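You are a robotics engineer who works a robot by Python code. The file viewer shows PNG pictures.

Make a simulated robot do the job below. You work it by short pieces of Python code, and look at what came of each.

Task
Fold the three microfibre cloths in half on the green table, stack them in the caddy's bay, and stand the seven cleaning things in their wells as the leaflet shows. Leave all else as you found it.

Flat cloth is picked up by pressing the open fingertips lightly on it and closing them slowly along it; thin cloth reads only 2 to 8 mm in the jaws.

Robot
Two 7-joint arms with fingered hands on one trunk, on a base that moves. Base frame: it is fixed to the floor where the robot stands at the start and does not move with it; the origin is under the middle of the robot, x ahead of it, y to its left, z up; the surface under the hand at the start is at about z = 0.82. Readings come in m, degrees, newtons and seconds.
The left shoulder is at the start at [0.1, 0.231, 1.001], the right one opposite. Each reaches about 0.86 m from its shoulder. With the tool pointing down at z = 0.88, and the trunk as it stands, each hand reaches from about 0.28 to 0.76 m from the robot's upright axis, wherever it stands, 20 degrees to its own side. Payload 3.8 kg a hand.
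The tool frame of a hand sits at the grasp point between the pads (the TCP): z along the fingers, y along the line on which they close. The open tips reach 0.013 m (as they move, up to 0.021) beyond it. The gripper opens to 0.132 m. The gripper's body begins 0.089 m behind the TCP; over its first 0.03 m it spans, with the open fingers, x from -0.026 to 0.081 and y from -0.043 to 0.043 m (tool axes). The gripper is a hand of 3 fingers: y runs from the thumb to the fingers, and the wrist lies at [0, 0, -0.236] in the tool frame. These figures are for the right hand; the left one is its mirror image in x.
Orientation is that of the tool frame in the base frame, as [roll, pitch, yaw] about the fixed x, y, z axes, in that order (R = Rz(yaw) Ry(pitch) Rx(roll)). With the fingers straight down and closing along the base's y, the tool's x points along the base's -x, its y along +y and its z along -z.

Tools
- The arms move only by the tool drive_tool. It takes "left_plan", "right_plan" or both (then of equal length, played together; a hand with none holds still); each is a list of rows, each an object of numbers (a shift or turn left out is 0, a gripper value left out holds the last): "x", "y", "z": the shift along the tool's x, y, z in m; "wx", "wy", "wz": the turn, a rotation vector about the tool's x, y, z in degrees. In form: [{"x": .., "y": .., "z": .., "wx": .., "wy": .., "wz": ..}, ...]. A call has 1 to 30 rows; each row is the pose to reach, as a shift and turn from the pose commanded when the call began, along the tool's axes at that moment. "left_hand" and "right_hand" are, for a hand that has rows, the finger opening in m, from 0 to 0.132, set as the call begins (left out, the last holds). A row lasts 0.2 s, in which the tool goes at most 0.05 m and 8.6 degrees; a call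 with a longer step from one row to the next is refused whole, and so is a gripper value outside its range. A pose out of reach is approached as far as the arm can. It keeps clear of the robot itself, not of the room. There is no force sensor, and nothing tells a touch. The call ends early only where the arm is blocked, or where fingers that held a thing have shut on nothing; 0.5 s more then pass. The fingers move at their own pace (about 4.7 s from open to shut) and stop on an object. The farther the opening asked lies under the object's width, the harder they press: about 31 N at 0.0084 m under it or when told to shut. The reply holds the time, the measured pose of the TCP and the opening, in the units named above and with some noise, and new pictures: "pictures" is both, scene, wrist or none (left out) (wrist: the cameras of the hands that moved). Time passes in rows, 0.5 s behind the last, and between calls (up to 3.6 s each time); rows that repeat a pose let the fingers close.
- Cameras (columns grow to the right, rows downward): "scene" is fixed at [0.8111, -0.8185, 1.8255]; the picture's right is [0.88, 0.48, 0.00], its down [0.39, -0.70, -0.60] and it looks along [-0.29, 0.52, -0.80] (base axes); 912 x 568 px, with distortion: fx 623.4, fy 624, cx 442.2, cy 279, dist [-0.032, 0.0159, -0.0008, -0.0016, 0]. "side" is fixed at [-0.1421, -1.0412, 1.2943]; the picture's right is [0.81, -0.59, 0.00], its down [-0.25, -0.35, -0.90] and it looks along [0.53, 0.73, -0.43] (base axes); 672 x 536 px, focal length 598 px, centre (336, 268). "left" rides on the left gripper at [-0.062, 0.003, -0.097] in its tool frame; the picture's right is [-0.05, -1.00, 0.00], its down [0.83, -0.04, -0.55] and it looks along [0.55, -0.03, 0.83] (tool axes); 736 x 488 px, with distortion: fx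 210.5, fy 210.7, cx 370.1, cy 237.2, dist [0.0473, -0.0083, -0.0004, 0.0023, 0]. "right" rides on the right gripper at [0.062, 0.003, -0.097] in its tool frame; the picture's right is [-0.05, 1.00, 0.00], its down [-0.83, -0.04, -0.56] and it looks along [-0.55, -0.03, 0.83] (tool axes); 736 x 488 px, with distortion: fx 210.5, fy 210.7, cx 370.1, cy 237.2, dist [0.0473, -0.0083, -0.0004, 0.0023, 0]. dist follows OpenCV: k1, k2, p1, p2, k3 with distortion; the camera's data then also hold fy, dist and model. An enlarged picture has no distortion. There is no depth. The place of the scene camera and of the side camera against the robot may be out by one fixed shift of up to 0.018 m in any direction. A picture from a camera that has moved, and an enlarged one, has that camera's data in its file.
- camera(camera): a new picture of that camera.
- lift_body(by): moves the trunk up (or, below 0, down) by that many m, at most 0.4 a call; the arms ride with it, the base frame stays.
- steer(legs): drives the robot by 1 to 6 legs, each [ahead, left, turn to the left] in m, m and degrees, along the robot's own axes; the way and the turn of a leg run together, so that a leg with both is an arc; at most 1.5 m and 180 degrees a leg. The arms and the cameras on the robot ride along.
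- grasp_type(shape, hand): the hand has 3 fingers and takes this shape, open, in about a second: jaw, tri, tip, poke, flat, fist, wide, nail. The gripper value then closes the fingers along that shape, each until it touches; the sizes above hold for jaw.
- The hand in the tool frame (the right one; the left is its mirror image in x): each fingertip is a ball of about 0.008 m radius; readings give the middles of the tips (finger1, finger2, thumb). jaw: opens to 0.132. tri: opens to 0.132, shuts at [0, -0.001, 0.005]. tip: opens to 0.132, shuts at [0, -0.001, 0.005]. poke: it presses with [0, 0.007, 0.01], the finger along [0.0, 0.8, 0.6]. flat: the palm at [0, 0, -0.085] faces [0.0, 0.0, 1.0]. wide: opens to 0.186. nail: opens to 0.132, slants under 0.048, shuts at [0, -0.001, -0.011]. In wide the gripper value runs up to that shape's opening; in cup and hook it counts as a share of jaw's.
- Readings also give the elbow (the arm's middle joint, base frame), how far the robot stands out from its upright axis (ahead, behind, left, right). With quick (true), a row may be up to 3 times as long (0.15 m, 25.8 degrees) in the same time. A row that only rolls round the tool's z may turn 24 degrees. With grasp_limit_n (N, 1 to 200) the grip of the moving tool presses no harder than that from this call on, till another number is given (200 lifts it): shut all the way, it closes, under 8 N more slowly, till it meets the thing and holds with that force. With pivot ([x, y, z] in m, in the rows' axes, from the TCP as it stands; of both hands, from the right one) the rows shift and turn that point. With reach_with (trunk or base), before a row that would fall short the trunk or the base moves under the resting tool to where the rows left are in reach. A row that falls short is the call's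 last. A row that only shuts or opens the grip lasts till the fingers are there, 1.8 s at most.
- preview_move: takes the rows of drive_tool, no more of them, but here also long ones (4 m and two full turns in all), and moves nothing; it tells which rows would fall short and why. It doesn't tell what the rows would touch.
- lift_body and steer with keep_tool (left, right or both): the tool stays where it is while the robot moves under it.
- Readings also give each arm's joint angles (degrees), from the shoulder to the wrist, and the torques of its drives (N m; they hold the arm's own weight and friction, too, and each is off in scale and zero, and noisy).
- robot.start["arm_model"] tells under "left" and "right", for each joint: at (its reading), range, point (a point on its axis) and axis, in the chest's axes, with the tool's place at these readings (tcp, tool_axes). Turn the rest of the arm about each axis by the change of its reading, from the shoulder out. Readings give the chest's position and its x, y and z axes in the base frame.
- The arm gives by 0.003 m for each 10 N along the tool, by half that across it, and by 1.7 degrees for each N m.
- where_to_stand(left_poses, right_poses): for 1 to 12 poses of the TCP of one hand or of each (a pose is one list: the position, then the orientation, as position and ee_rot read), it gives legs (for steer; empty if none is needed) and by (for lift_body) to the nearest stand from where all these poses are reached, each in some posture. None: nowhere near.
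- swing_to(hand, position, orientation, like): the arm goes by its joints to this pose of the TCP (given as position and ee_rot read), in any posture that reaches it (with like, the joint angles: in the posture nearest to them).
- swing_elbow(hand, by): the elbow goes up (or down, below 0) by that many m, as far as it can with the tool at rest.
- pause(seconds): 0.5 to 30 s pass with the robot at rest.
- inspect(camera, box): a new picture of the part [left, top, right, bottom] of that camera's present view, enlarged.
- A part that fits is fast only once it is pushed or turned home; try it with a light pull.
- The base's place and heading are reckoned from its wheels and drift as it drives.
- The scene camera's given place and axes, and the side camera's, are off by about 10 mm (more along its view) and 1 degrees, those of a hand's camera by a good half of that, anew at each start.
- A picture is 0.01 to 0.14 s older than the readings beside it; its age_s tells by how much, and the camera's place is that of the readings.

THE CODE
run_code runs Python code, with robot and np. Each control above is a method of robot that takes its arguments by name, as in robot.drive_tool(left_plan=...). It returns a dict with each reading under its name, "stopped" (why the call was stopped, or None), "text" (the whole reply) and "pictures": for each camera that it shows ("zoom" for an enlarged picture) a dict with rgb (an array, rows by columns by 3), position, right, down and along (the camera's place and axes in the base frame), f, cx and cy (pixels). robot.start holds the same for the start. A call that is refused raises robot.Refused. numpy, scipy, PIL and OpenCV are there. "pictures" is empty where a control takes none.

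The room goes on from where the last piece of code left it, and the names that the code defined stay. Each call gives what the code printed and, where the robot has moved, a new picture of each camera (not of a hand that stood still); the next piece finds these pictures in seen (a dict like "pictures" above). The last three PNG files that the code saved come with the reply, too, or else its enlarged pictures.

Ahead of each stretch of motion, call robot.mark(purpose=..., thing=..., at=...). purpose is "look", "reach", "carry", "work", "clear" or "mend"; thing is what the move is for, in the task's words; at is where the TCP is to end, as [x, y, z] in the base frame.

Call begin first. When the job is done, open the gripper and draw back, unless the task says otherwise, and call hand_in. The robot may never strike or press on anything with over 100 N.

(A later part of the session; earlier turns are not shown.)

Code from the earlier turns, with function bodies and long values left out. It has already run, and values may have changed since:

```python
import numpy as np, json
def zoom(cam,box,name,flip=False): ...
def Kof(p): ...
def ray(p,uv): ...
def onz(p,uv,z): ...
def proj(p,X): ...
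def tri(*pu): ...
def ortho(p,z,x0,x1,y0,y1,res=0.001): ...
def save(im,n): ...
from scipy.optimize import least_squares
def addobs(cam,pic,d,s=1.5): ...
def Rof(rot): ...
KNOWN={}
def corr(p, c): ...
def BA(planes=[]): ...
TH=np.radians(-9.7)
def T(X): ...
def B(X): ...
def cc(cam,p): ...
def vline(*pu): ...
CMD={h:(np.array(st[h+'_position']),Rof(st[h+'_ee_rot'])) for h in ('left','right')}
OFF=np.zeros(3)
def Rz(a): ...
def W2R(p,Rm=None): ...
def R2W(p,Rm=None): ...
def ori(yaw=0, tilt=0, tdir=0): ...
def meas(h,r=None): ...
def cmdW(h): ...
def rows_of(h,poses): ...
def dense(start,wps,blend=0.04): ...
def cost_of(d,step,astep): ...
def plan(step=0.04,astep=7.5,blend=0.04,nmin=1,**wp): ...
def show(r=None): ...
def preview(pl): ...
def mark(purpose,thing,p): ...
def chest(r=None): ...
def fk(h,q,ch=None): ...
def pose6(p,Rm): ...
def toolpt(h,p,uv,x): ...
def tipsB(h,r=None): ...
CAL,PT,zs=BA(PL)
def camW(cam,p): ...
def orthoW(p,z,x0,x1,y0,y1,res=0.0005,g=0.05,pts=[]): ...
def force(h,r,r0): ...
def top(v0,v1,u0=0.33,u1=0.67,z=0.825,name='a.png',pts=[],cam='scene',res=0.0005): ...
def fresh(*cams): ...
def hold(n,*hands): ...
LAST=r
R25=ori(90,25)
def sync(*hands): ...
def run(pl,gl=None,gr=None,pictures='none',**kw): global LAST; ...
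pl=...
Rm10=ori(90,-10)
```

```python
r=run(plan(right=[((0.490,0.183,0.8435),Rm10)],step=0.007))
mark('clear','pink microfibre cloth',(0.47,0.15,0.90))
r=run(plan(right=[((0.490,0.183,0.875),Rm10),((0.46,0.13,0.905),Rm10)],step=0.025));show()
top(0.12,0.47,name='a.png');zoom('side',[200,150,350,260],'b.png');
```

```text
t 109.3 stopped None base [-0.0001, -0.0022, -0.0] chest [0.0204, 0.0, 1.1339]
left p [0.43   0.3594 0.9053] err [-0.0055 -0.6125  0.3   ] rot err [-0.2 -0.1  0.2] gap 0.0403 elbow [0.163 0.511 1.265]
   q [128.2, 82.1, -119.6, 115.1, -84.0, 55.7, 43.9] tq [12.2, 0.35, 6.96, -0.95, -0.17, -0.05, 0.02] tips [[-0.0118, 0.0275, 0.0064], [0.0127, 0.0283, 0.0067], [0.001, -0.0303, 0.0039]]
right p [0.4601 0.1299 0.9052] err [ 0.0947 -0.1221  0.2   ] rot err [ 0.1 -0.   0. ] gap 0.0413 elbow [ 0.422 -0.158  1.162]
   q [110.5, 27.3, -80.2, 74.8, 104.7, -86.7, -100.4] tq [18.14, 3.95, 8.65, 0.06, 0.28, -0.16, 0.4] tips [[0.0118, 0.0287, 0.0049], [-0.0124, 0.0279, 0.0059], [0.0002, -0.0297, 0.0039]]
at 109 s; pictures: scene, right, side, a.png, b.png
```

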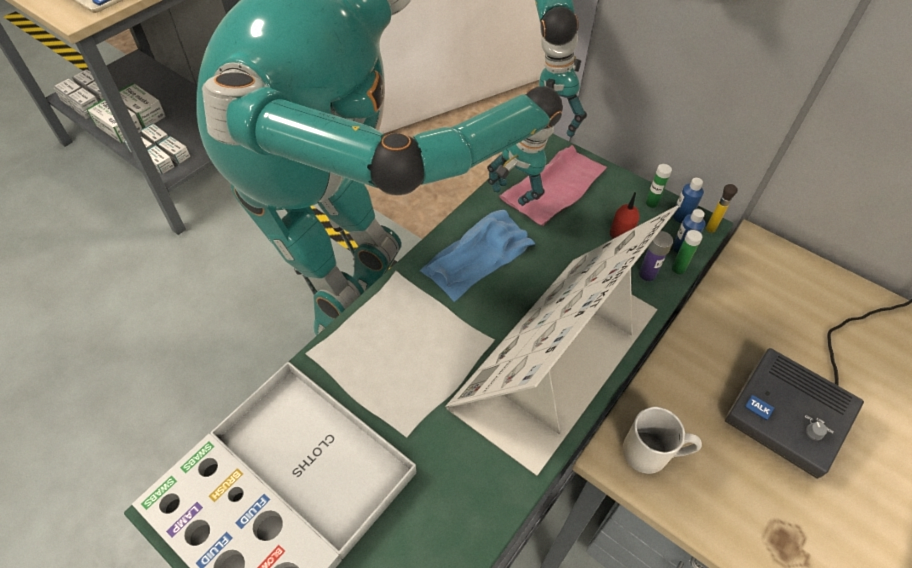

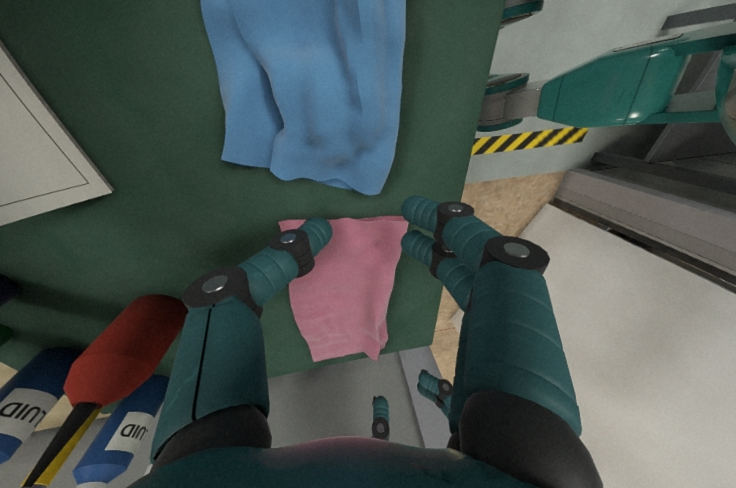

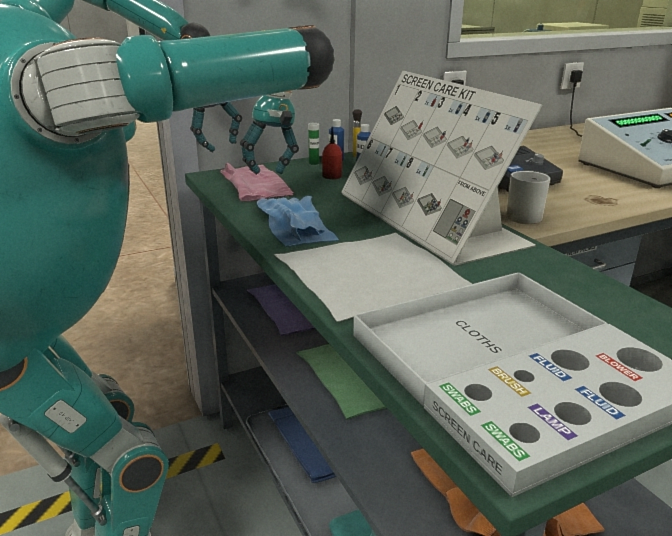

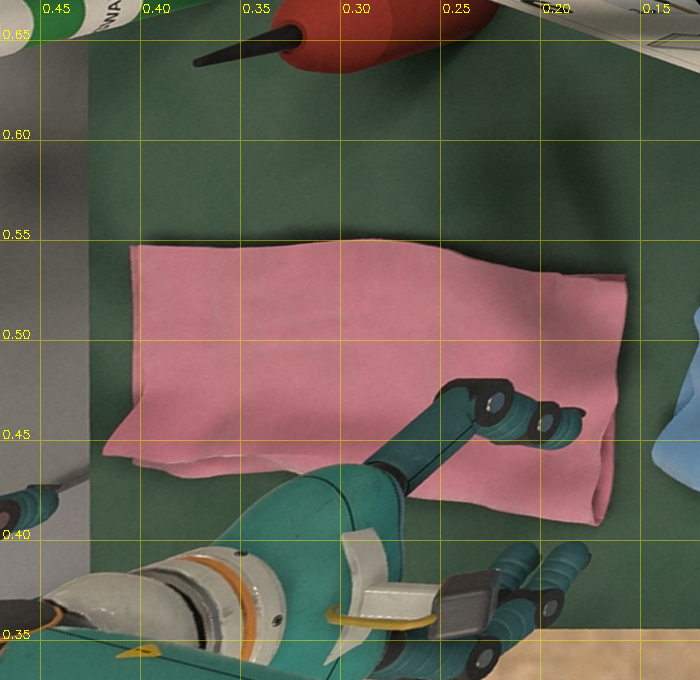

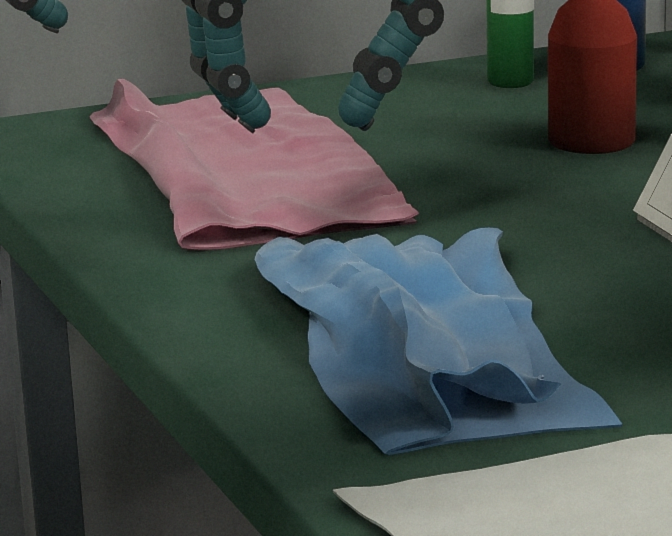

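```python
pa=camW('scene',zoom('scene',[415,200,545,310],'a.png'));pb=camW('side',zoom('side',[250,185,345,255],'b.png'));pc=camW('right',zoom('right',[180,0,430,210],'c.png'))
```

```text
at 109 s; pictures: a.png, b.png, c.png
```

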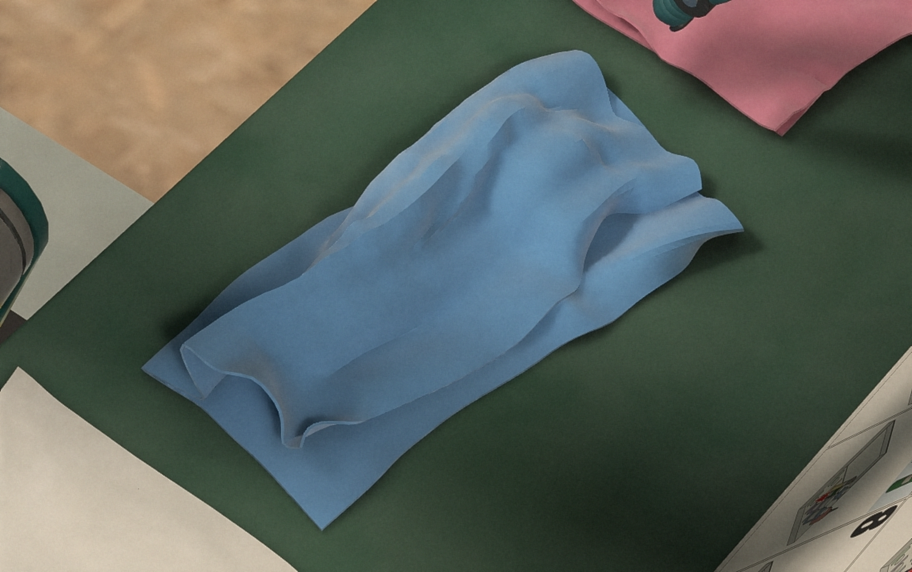

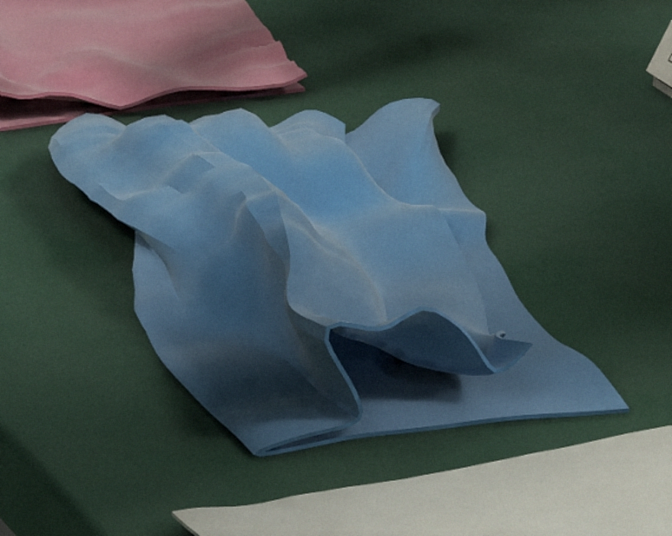

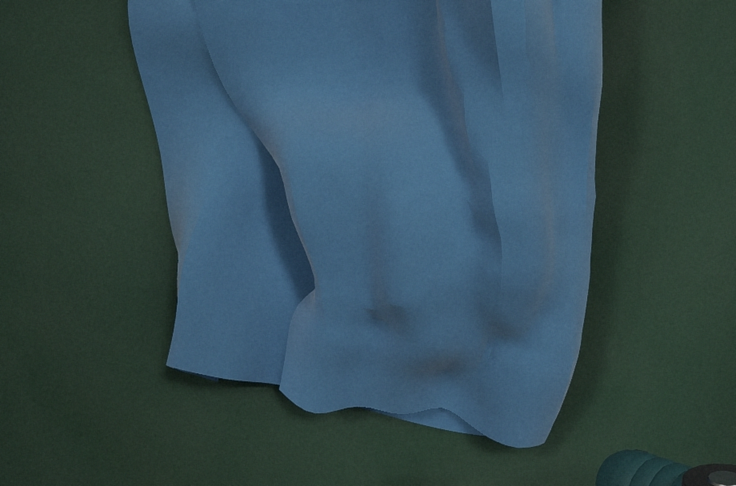

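```python
for n,o in [('topR',[(pa,(301,446)),(pb,(531,343))]),('botR',[(pa,(323,529)),(pb,(628,408))]),('Zcrest',[(pa,(182,348)),(pb,(330,328))]),('valley',[(pa,(207,396)),(pb,(359,418))]),('creaseR',[(pa,(142,368)),(pb,(255,455))]),
 ('topL',[(pa,(701,188)),(pc,(279,390))]),('botL',[(pa,(744,231)),(pb,(439,104)),(pc,(166,365))]),('creaseL',[(pa,(578,50)),(pc,(540,445))]),('edgeL',[(pa,(607,199)),(pc,(315,287))])]:
    print(n,*tri(*o))
```

```text
topR [ 0.4856 -0.1004  0.84  ] [0.0003, 0.0003]
botR [ 0.508  -0.1149  0.8224] [0.0001, 0.0001]
Zcrest [ 0.4276 -0.1007  0.8542] [0.0001, 0.0001]
valley [ 0.4365 -0.097   0.8262] [0.0007, 0.0007]
creaseR [ 0.4057 -0.0999  0.8223] [0.0003, 0.0003]
topL [0.5225 0.1131 0.8235] [0.0007, 0.0007]
botL [0.551  0.1002 0.8317] [0.0013, 0.0017, 0.002]
creaseL [0.4371 0.1436 0.8228] [0.0021, 0.0021]
edgeL [0.5002 0.0817 0.8297] [0.0018, 0.0018]
at 109 s; pictures: none, as the robot has not moved
```

```python
Rm15=ori(90,-15)
mark('work','blue microfibre cloth',(0.469,0.10,0.844))
r=run(plan(left=[((0.46,0.12,0.905),Rm15),((0.469,0.10,0.875),Rm15),((0.469,0.10,0.856),Rm15)],right=[((0.44,-0.075,0.91),Rm15),((0.437,-0.087,0.885),Rm15),((0.437,-0.087,0.866),Rm15)],step=0.035,blend=0.02),gl=0.06,gr=0.06)
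r=run(plan(left=[((0.469,0.10,0.8437),Rm15)],right=[((0.437,-0.087,0.8482),Rm15)],step=0.007));show()
zoom('side',[240,170,350,260],'b.png')
```

```text
t 113.4 stopped None base [-0.0001, -0.0022, -0.0] chest [0.0209, 0.0001, 1.133]
left p [0.4688 0.0996 0.8435] err [-0.1816 -0.3849 -0.2   ] rot err [0.1 0.3 0.1] gap 0.0597 elbow [0.342 0.293 1.198]
   q [119.0, 29.7, -109.1, 74.1, -54.7, 72.8, 46.7] tq [17.21, 5.32, 6.19, -1.67, 0.1, 0.25, 0.05] tips [[-0.0115, 0.0379, 0.0045], [0.012, 0.0377, 0.0057], [-0.0001, -0.038, 0.0037]]
right p [ 0.4371 -0.0874  0.8481] err [ 0.0758 -0.407  -0.1   ] rot err [-0.1 -0.3 -0.2] gap 0.0597 elbow [ 0.397 -0.36   1.146]
   q [96.9, 61.8, -82.6, 106.4, 102.9, -80.6, -106.9] tq [15.54, 4.02, 8.67, 1.07, 0.21, -0.08, 0.38] tips [[0.0121, 0.0374, 0.0045], [-0.0117, 0.0386, 0.0055], [0.0003, -0.0389, 0.0044]]
at 113 s; pictures: scene, right, left, side, b.png
```

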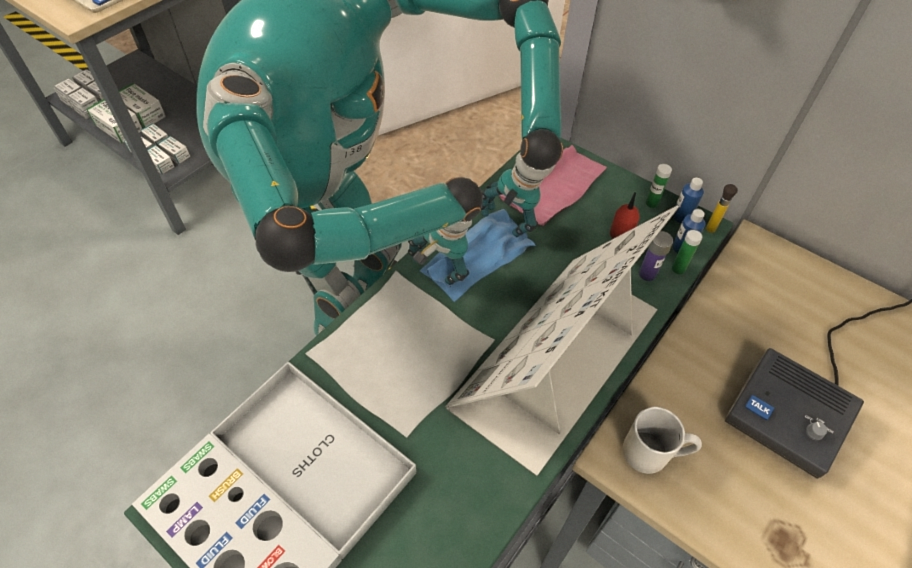

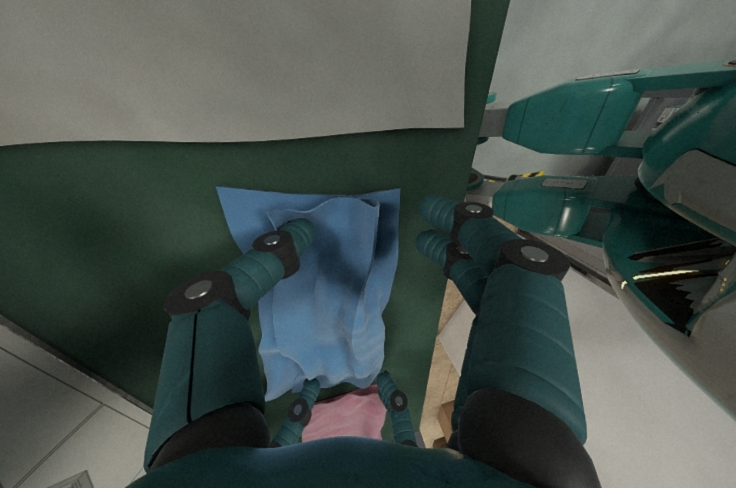

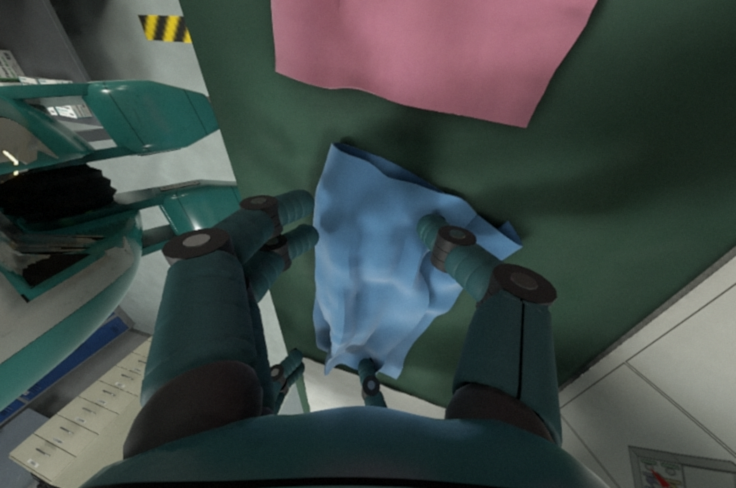

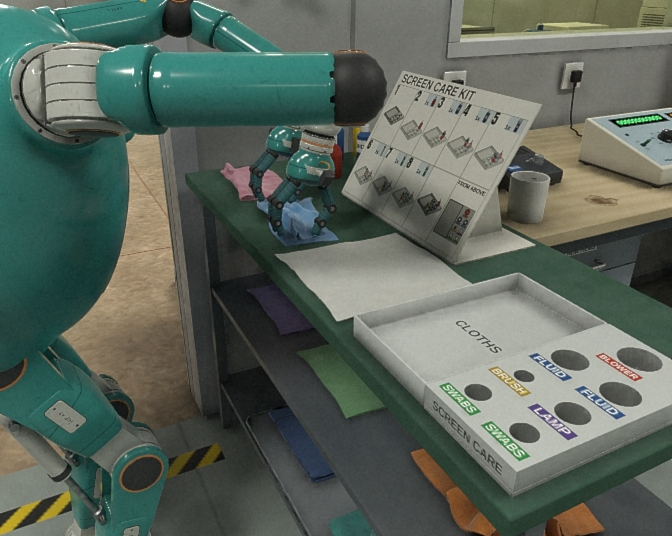

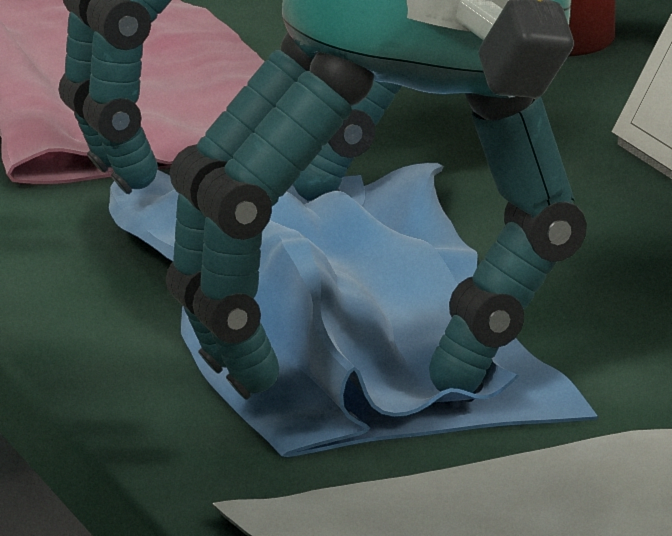

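```python
r=run(plan(left=[((0.47,0.10,0.8422),Rm15),((0.498,0.10,0.8422),Rm15)],right=[((0.438,-0.087,0.8470),Rm15),((0.470,-0.093,0.8470),Rm15)],step=0.006,blend=0.001));show()
zoom('side',[240,170,350,260],'b.png');zoom('scene',[415,200,545,310],'a.png');
```

```text
t 115.5 stopped None base [-0.0001, -0.0022, -0.0] chest [0.0204, -0.0, 1.133]
left p [0.4975 0.0998 0.8426] err [-0.4943 -0.2495  0.4   ] rot err [0.2 0.2 0.1] gap 0.0594 elbow [0.345 0.275 1.183]
   q [117.2, 25.9, -108.2, 63.7, -54.2, 76.7, 41.6] tq [17.09, 5.65, 5.11, -1.77, -0.12, -0.14, 0.06] tips [[-0.0115, 0.0379, 0.0045], [0.012, 0.0377, 0.0057], [-0.0001, -0.038, 0.0037]]
right p [ 0.4698 -0.0932  0.8476] err [-0.1846 -0.1731  0.6   ] rot err [-0.  -0.4 -0.2] gap 0.0601 elbow [ 0.4   -0.355  1.143]
   q [96.6, 60.4, -81.9, 98.9, 103.4, -82.5, -112.8] tq [14.27, 4.86, 8.37, 0.09, 0.02, -0.08, 0.39] tips [[0.0121, 0.0374, 0.0045], [-0.0117, 0.0386, 0.0055], [0.0003, -0.0389, 0.0044]]
at 115 s; pictures: scene, right, left, side, b.png, a.png
```

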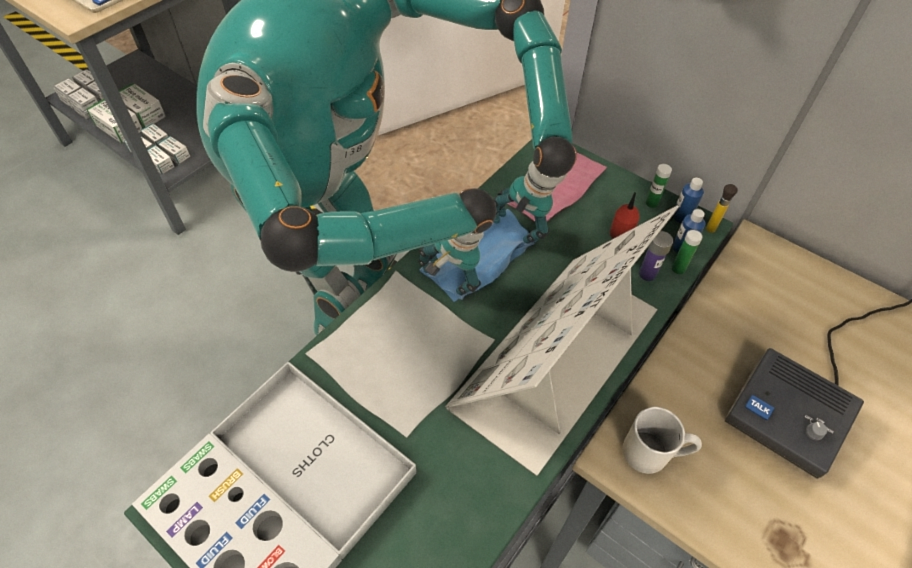

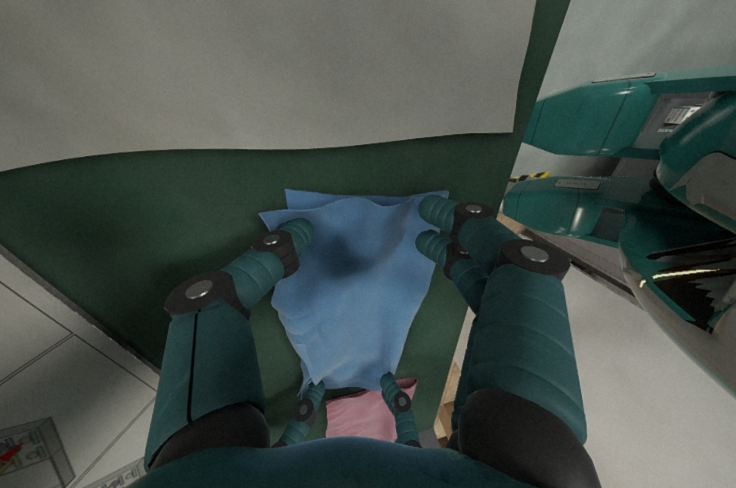

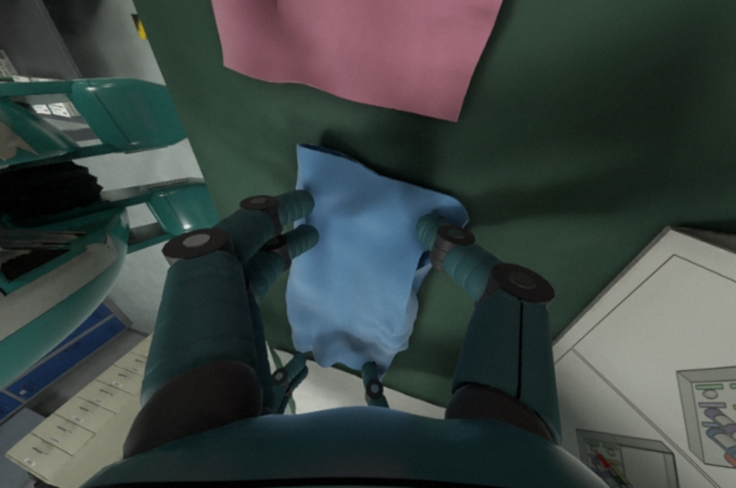

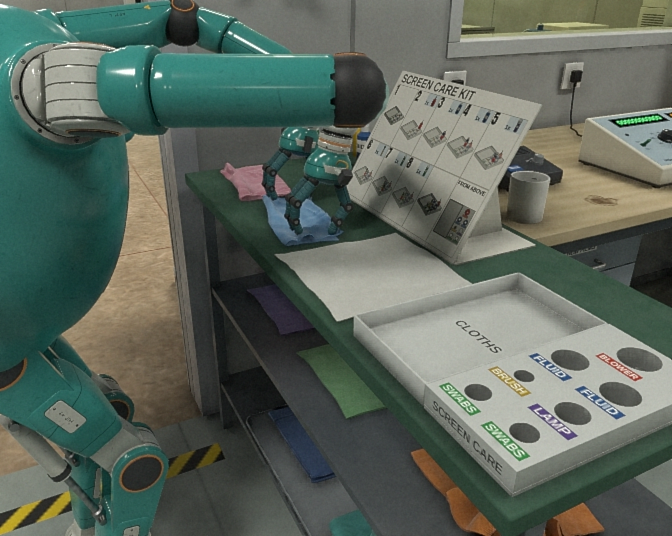

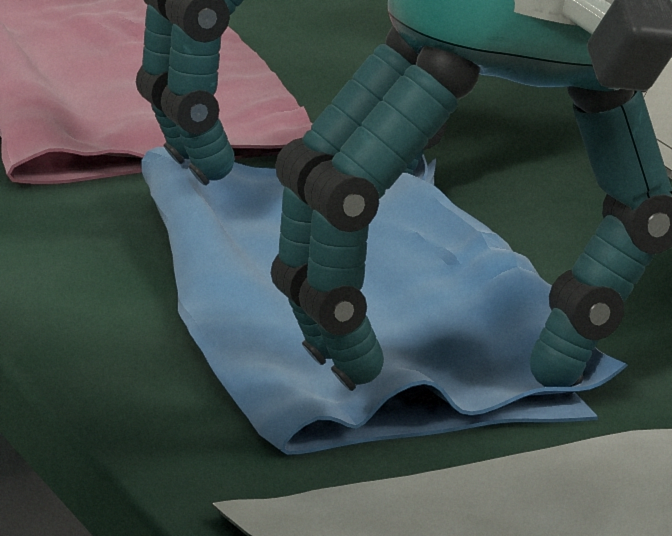

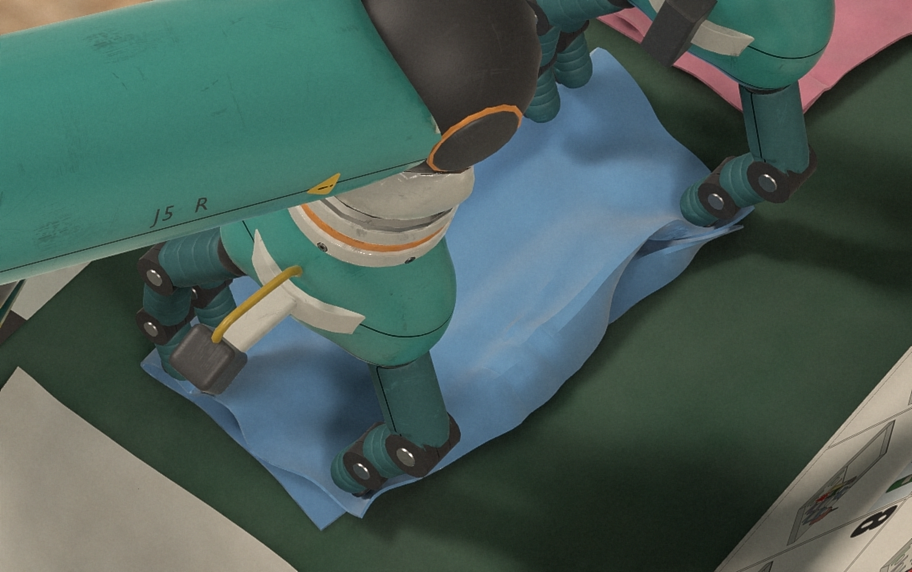

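```python
mark('work','blue microfibre cloth',(0.402,-0.08,0.847))
r=run(plan(left=[((0.498,0.10,0.875),Rm15),((0.47,0.13,0.905),Rm15)],right=[((0.47,-0.093,0.88),Rm15),((0.405,-0.08,0.885),Rm15)],step=0.02,blend=0.02));show()
zoom('side',[240,170,350,260],'b.png');fresh('left','right')
save(np.hstack([orthoW(camW('left',seen['left']),0.823,0.36,0.62,0.0,0.18),orthoW(camW('right',seen['right']),0.828,0.36,0.62,-0.15,0.05)]),'c.png')
top(-0.18,0.2,u0=0.36,u1=0.62);
```

```text
t 117.2 stopped None base [-0.0001, -0.0022, -0.0] chest [0.021, -0.0001, 1.1327]
left p [0.4697 0.1301 0.9051] err [-0.3052  0.0985  0.1   ] rot err [0.1 0.1 0.1] gap 0.0601 elbow [0.327 0.324 1.235]
   q [123.7, 37.1, -107.0, 78.4, -53.4, 78.0, 45.6] tq [17.15, 4.5, 6.24, -2.23, 0.23, 0.36, -0.02] tips [[-0.0115, 0.0379, 0.0045], [0.012, 0.0377, 0.0057], [-0.001, -0.0406, 0.0036]]
right p [ 0.4051 -0.0803  0.8852] err [ 0.1197 -0.2895  0.2   ] rot err [-0.1 -0.4 -0.2] gap 0.0601 elbow [ 0.393 -0.366  1.165]
   q [100.0, 64.0, -80.2, 114.2, 105.7, -82.5, -100.2] tq [13.88, 4.07, 8.86, 0.67, 0.36, -0.08, 0.42] tips [[0.0121, 0.0374, 0.0045], [-0.0117, 0.0386, 0.0055], [0.0003, -0.0389, 0.0044]]
at 117 s; pictures: scene, right, left, side, b.png, c.png, a.png
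```

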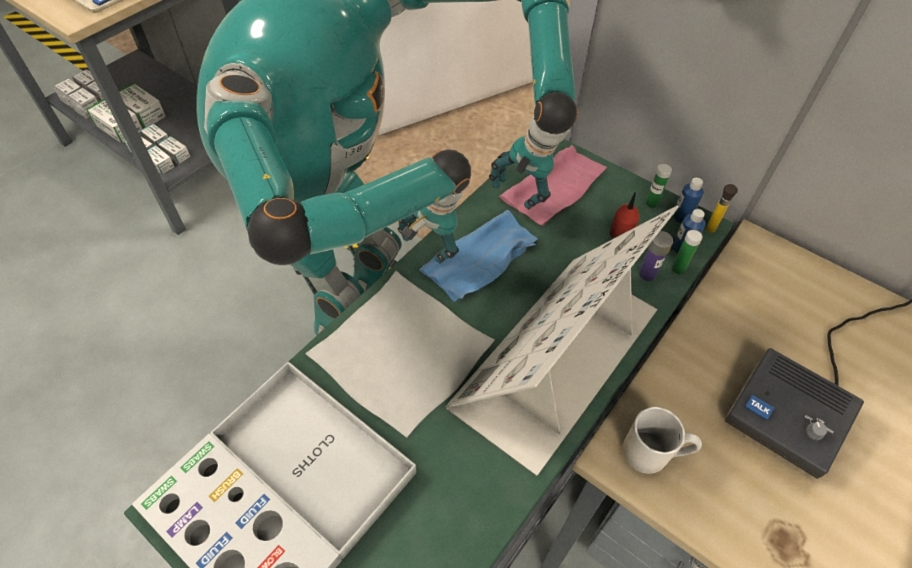

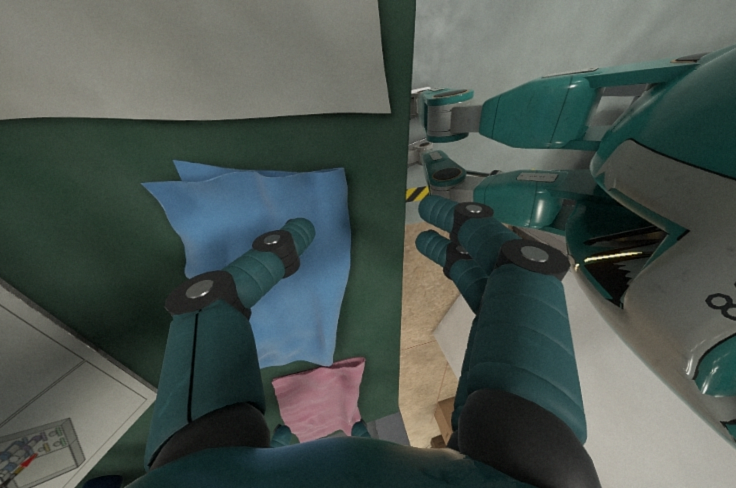

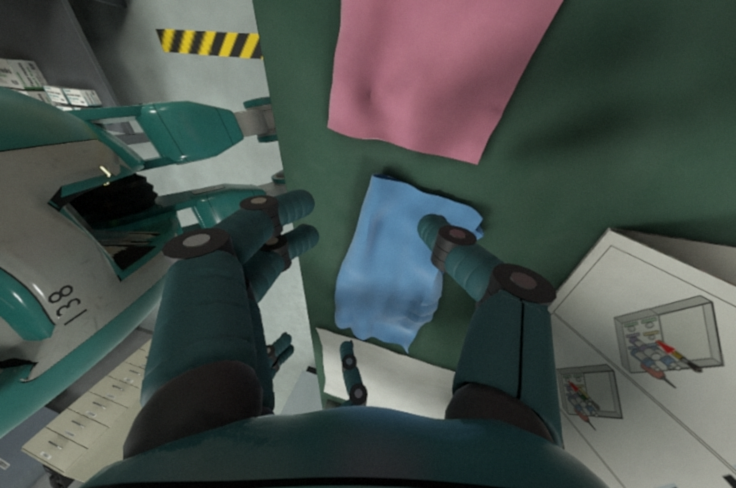

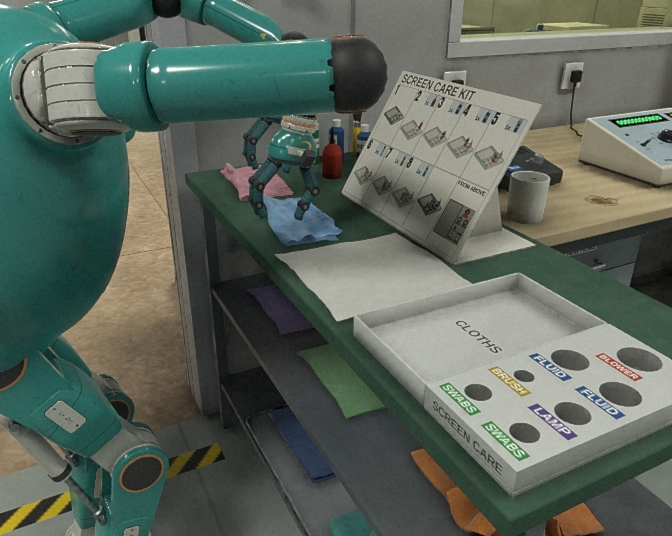

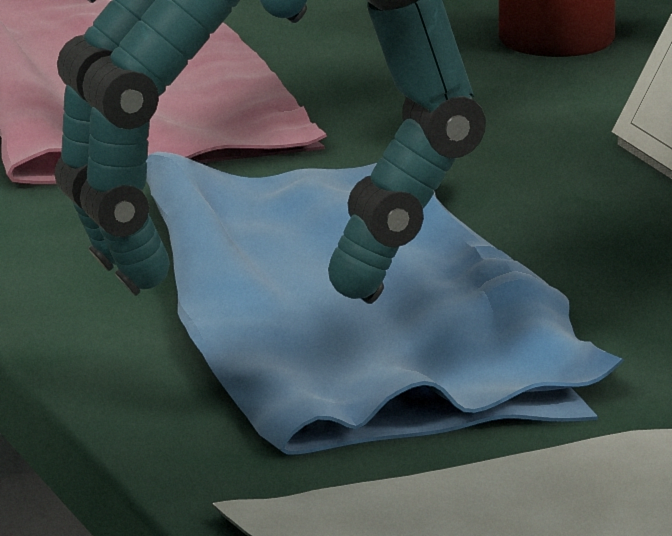

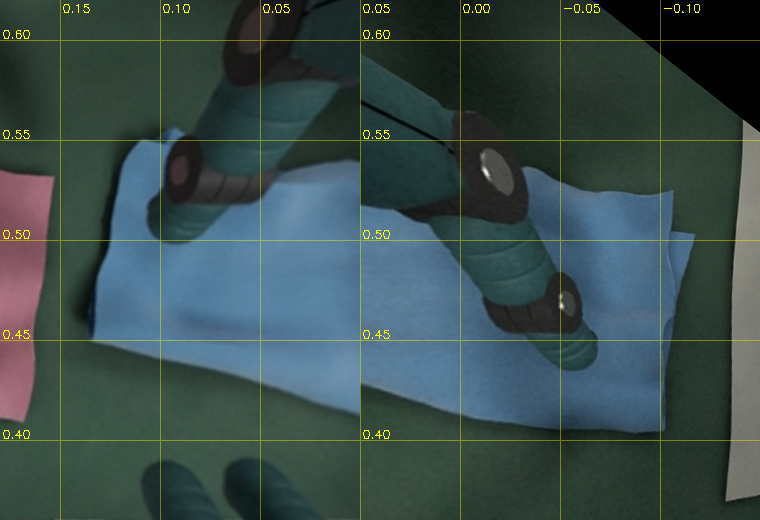

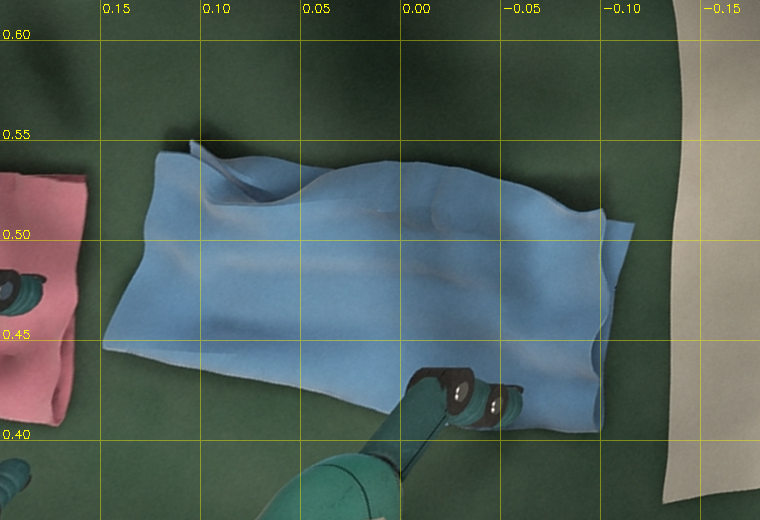

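```python
r=run(plan(right=[((0.404,-0.078,0.856),Rm15),((0.403,-0.078,0.8470),Rm15)],step=0.012,blend=0.002))
r=run(plan(right=[((0.369,-0.078,0.8470),Rm15)],step=0.007));show()
mark('clear','blue microfibre cloth',(0.40,-0.13,0.91))
r=run(plan(right=[((0.369,-0.078,0.88),Rm15),((0.40,-0.16,0.915),ori(90,-5))],step=0.025));show()
zoom('side',[240,170,350,260],'b.png');top(-0.18,0.2,u0=0.36,u1=0.62);
```

```text
t 120.4 stopped None base [-0.0001, -0.0022, -0.0] chest [0.0209, -0.0001, 1.1331]
left p [0.4699 0.1299 0.9049] err [-0.0744 -0.0649 -0.1   ] rot err [0.1 0.1 0.1] gap 0.0601 elbow [0.327 0.323 1.235]
   q [123.6, 36.9, -107.1, 78.2, -53.4, 78.0, 45.5] tq [17.01, 4.73, 6.12, -1.67, 0.14, 0.26, -0.03] tips [[-0.0115, 0.0379, 0.0045], [0.012, 0.0377, 0.0057], [-0.001, -0.0406, 0.0036]]
right p [ 0.3693 -0.0782  0.8471] err [ 0.2553 -0.2024  0.1   ] rot err [-0.1 -0.3 -0.2] gap 0.0597 elbow [ 0.394 -0.367  1.146]
   q [96.3, 62.9, -82.9, 120.3, 99.9, -77.6, -94.2] tq [13.79, 2.75, 8.44, 1.09, 0.26, -0.01, 0.49] tips [[0.0121, 0.0374, 0.0045], [-0.0117, 0.0386, 0.0055], [0.0003, -0.0389, 0.0044]]
t 122.3 stopped None base [-0.0001, -0.0022, -0.0] chest [0.021, -0.0002, 1.1327]
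left p [0.4699 0.1299 0.9048] err [-0.0744 -0.0649 -0.2   ] rot err [0.1 0.1 0.1] gap 0.0601 elbow [0.327 0.323 1.234]
   q [123.7, 37.0, -107.0, 78.3, -53.4, 78.0, 45.5] tq [17.34, 4.55, 5.88, -1.84, 0.1, 0.26, -0.01] tips [[-0.0115, 0.0379, 0.0045], [0.012, 0.0377, 0.0057], [-0.001, -0.0406, 0.0036]]
right p [ 0.4    -0.1603  0.9151] err [ 0.0264 -0.2914  0.1   ] rot err [-0.1 -0.1  0.1] gap 0.0597 elbow [ 0.334 -0.442  1.199]
   q [100.5, 82.1, -78.6, 129.0, 100.6, -81.2, -102.0] tq [12.38, 3.21, 7.87, -0.26, 0.15, -0.15, 0.36] tips [[0.0121, 0.0374, 0.0045], [-0.0117, 0.0386, 0.0055], [0.0003, -0.0389, 0.0044]]
at 122 s; pictures: scene, right, side, b.png, a.png
```

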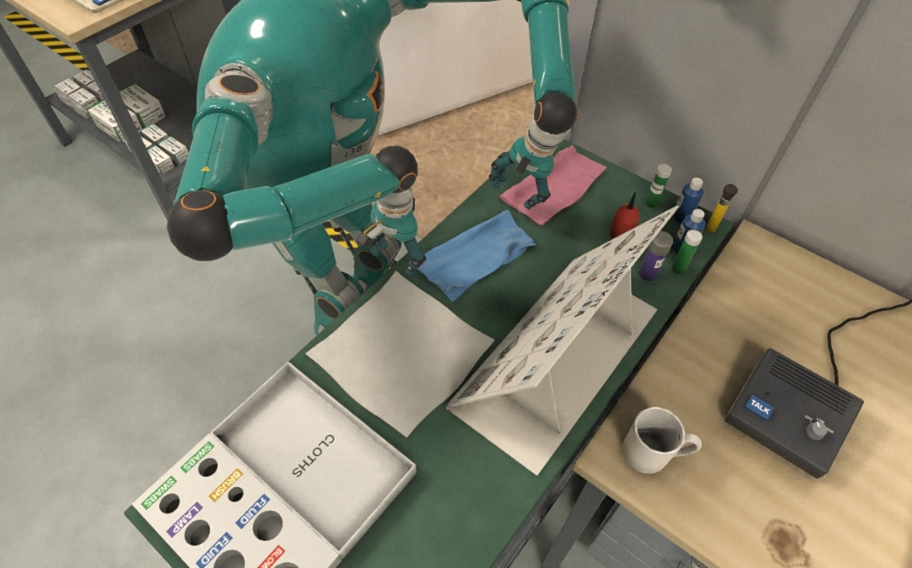

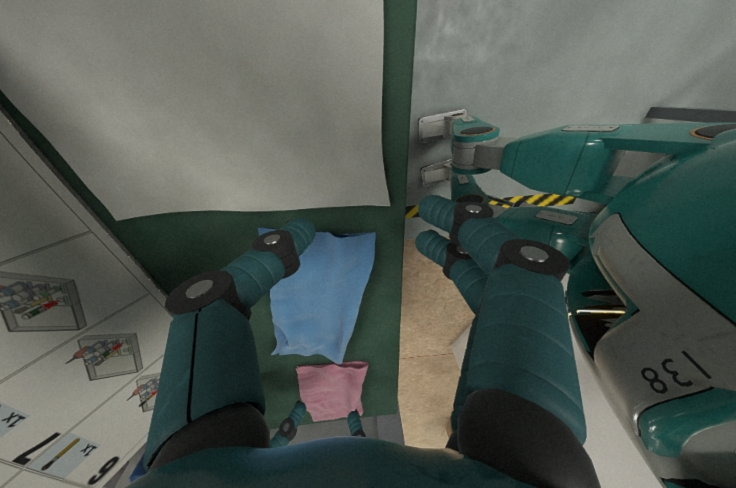

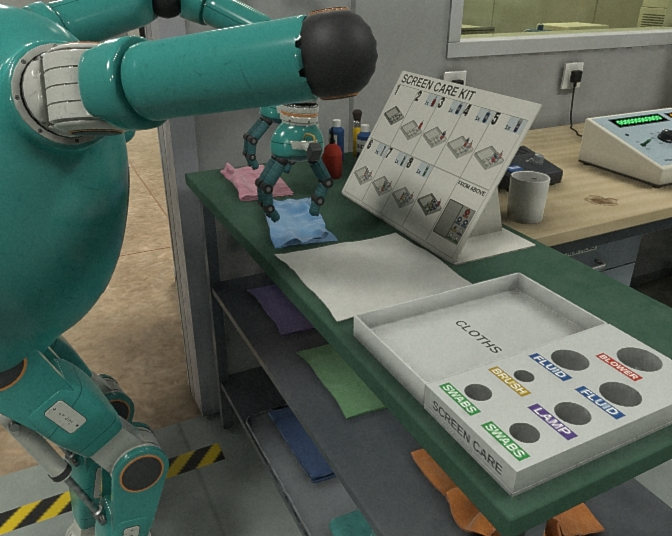

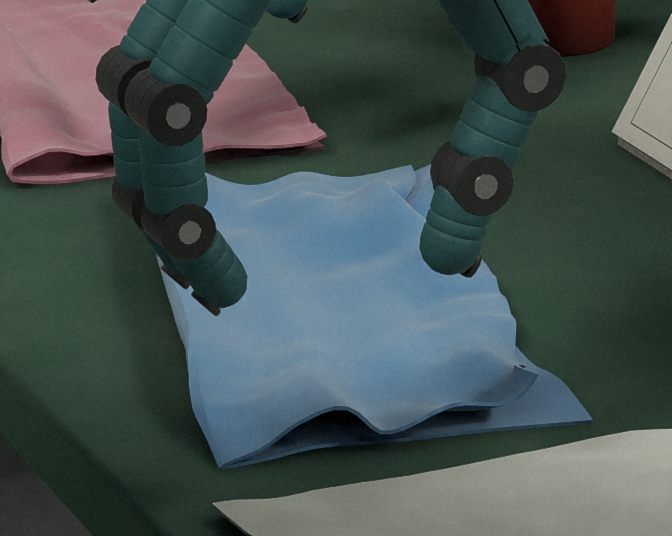

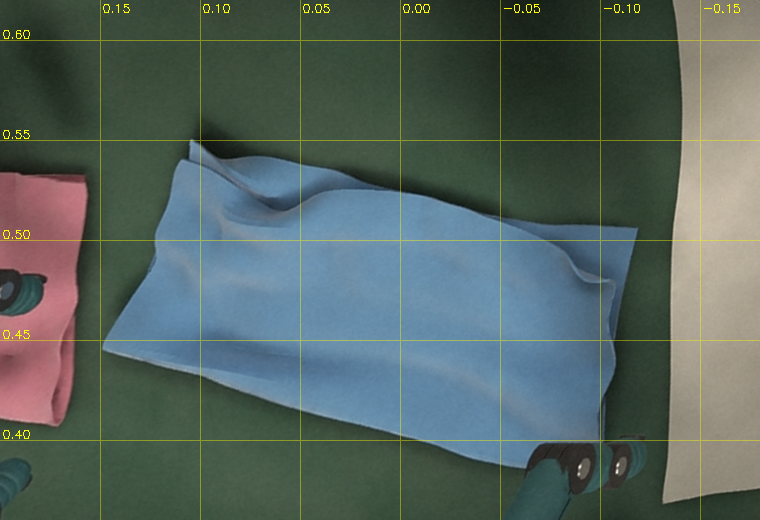

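```python
def baseW(r=None):
    r=r or LAST;x,y,hd=r['robot x, y, heading'];p=R2W([x,y,0]);return p[0],p[1],hd-OFF[2]-np.degrees(TH)
def leg_to(u,v,hd,frm=None):
    u0,v0,h0=frm or baseW();d=(Rz(-h0)@np.array([u-u0,v-v0,0]))[:2];t=np.radians(hd-h0)
    if abs(t)>1e-4:
        Vm=np.array([[np.sin(t),-(1-np.cos(t))],[1-np.cos(t),np.sin(t)]])/t;d=np.linalg.solve(Vm,d)
    return [round(float(d[0]),4),round(float(d[1]),4),round(float(hd-h0),2)]
def go(*stands,**kw):
    global LAST
    legs=[];f=baseW()
    for s in stands: legs.append(leg_to(*s,frm=f));f=s
    r=robot.steer(legs=legs,**kw);LAST=r;sync()
    print('legs',legs,'stopped',r['stopped'],'base',np.round(baseW(),4));return r
top(-0.43,-0.09,name='a.png')
mark('reach','white microfibre cloth',(0.494,-0.18,0.83))
r=go((0.0,-0.25,0));show()
```

```text
legs [[-0.0212, -0.2472, -9.7]] stopped None base [-0.0022 -0.2403 -0.6   ]
t 125.2 stopped None base [-0.0427, -0.2365, -10.3] chest [-0.0203, -0.2428, 1.1328]
left p [ 0.4854 -0.1963  0.9047] err [0. 0. 0.] rot err [0. 0. 0.] gap 0.0601 elbow [0.378 0.018 1.235]
   q [123.7, 37.0, -107.1, 78.3, -53.4, 78.0, 45.5] tq [16.76, 5.38, 6.52, -1.79, 0.17, 0.19, -0.01] tips [[-0.0115, 0.0379, 0.0045], [0.012, 0.0377, 0.0057], [-0.001, -0.0406, 0.0036]]
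right p [ 0.3659 -0.4701  0.915 ] err [0. 0. 0.] rot err [0. 0. 0.] gap 0.0597 elbow [ 0.253 -0.736  1.199]
   q [100.5, 82.0, -78.6, 128.9, 100.6, -81.3, -102.0] tq [12.33, 2.89, 8.08, 0.13, 0.15, -0.13, 0.38] tips [[0.0121, 0.0374, 0.0045], [-0.0117, 0.0386, 0.0055], [0.0003, -0.0389, 0.0044]]
at 125 s; pictures: scene, right, left, side, a.png
```

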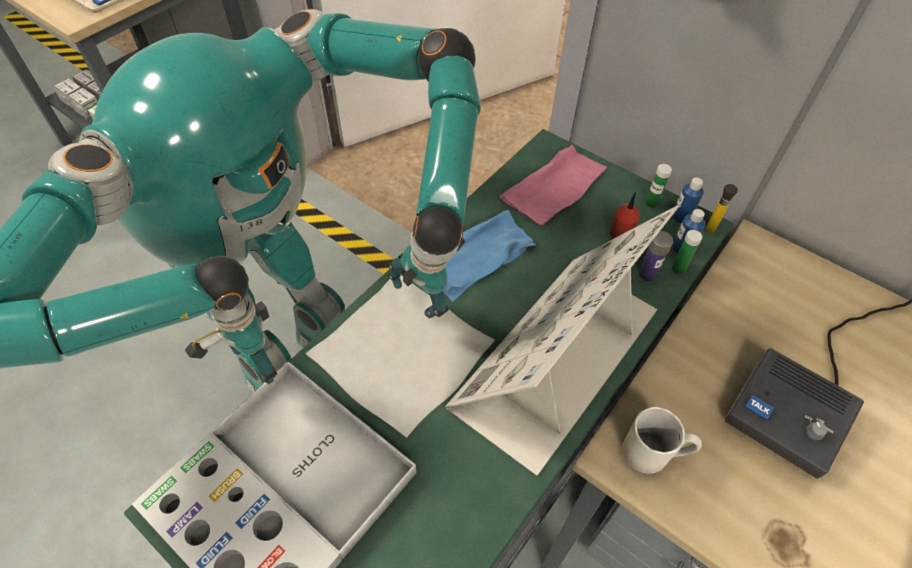

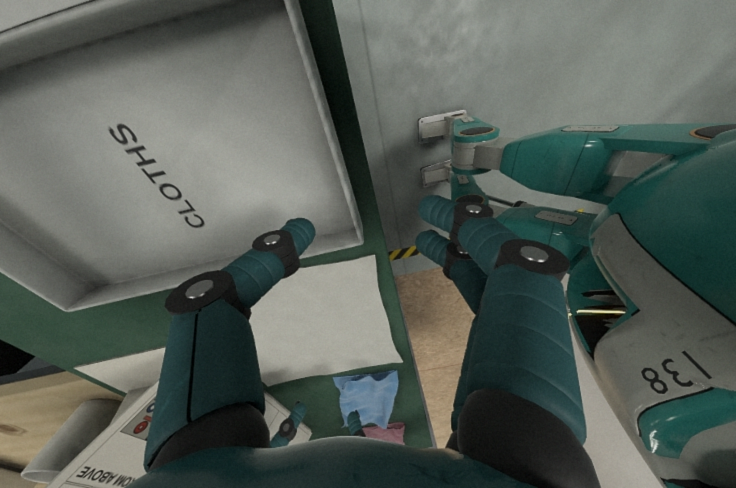

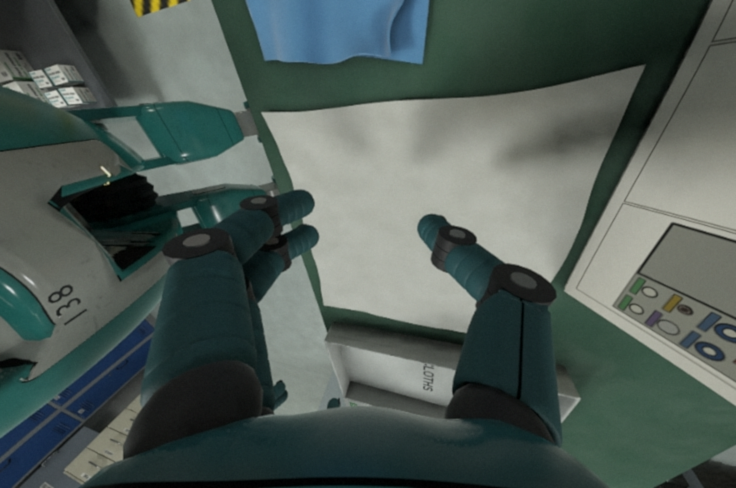

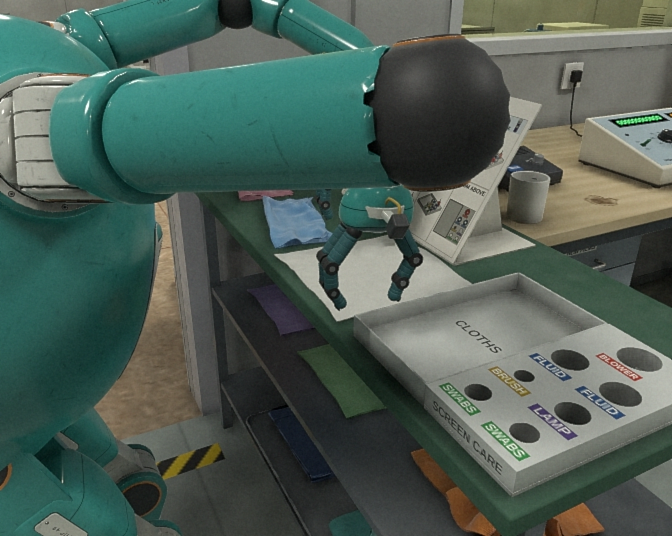

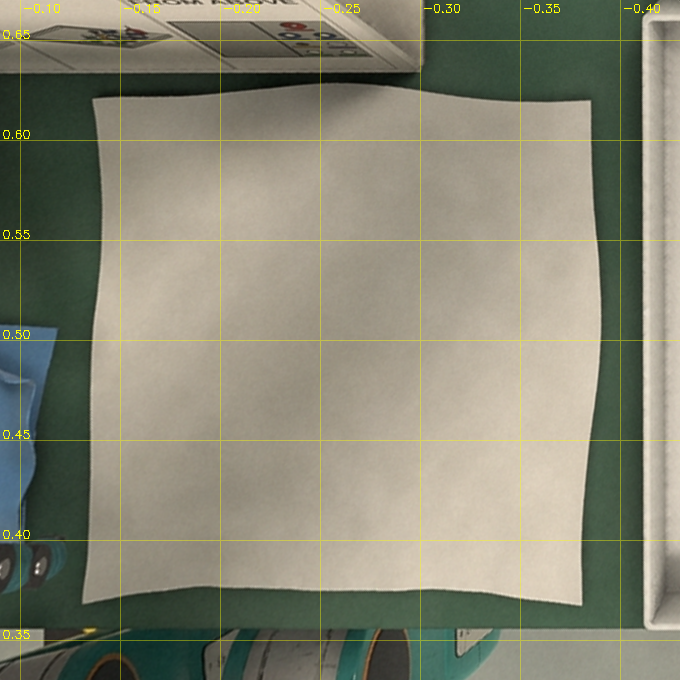

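```python
LM={n:T(PT[n]) for n in PT if n not in KNOWN}
DZ={'right':0.001,'left':-0.003}
def locate(obs,apply=True,prior=0.03):
    global OFF
    old=OFF.copy();b=np.array(LAST['robot x, y, heading'][:2]+[0])
    def setoff(x):
        global OFF
        A0=Rz(old[2]);w=A0.T@(b-np.array([old[0],old[1],0]))+np.array([x[0],x[1],0]);th=old[2]+x[2]
        t=b-Rz(th)@w;OFF=np.array([t[0],t[1],th])
    def f(x):
        setoff(x);r=[]
        for cam,p,d in obs:
            c=camW(cam,p)
            for n,uv in d.items():
                X=np.array(LM[n] if isinstance(n,str) else n,float)+[0,0,DZ[cam]];o,v=ray(c,uv);e=X-o;dist=np.linalg.norm(e);r.extend((e-v*(e@v))/(0.001+0.006*dist))
        return np.array(r+[x[0]/prior,x[1]/prior,x[2]/1.5])
    s=least_squares(f,np.zeros(3),x_scale=[0.01,0.01,1]);r=f(s.x)
    print('corr mm,deg',s.x*[1000,1000,1],'OFF',OFF,'res',np.linalg.norm(r[:-3].reshape(-1,3),axis=1).round(1))
    if not apply: OFF=old
locate([('left',seen['left'],dict(wNL=(261,112),wFL=(645,65),wNR=(323,306))),('right',seen['right'],dict(wNR=(375,255),wNL=(402,362),cNL=(362,243),cFL=(68,310)))])
RP=ori(90,-0.4)
r=run(plan(left=[((0.492,-0.177,0.875),RP),((0.494,-0.176,0.848),RP)],right=[((0.47,-0.35,0.91),RP),((0.494,-0.343,0.88),RP),((0.494,-0.343,0.852),RP)],step=0.03,blend=0.02),gl=0.045,gr=0.045);show();R2=dict(LAST)
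```

```text
corr mm,deg [-2.1281 -1.3862 -0.4612] OFF [ 0.004   0.001  -0.4612] res [0.4 0.2 0.4 0.2 0.3 0.6 1.3]
t 127.6 stopped None base [-0.0428, -0.2368, -10.3] chest [-0.0206, -0.2432, 1.1327]
left p [ 0.4941 -0.1767  0.848 ] err [ 0.0854 -0.724  -0.    ] rot err [-0.1 -0.1  0.1] gap 0.0446 elbow [0.369 0.046 1.239]
   q [124.2, 41.7, -114.5, 93.8, -69.1, 56.7, 66.4] tq [16.34, 4.41, 6.09, -1.77, 0.01, 0.04, 0.01] tips [[-0.0124, 0.0298, 0.0052], [0.0121, 0.0303, 0.0049], [0.0009, -0.0308, 0.0042]]
right p [ 0.4938 -0.3433  0.8515] err [-0.2339 -0.2929 -0.5   ] rot err [-0.1  0.3  0.2] gap 0.0442 elbow [ 0.363 -0.605  1.141]
   q [100.6, 49.8, -81.6, 96.8, 90.3, -80.1, -111.3] tq [16.4, 3.96, 9.01, 0.91, 0.1, -0.03, 0.41] tips [[0.0119, 0.0297, 0.0056], [-0.0114, 0.0299, 0.0051], [-0.0006, -0.0316, 0.004]]
at 128 s; pictures: scene, right, left, side
```

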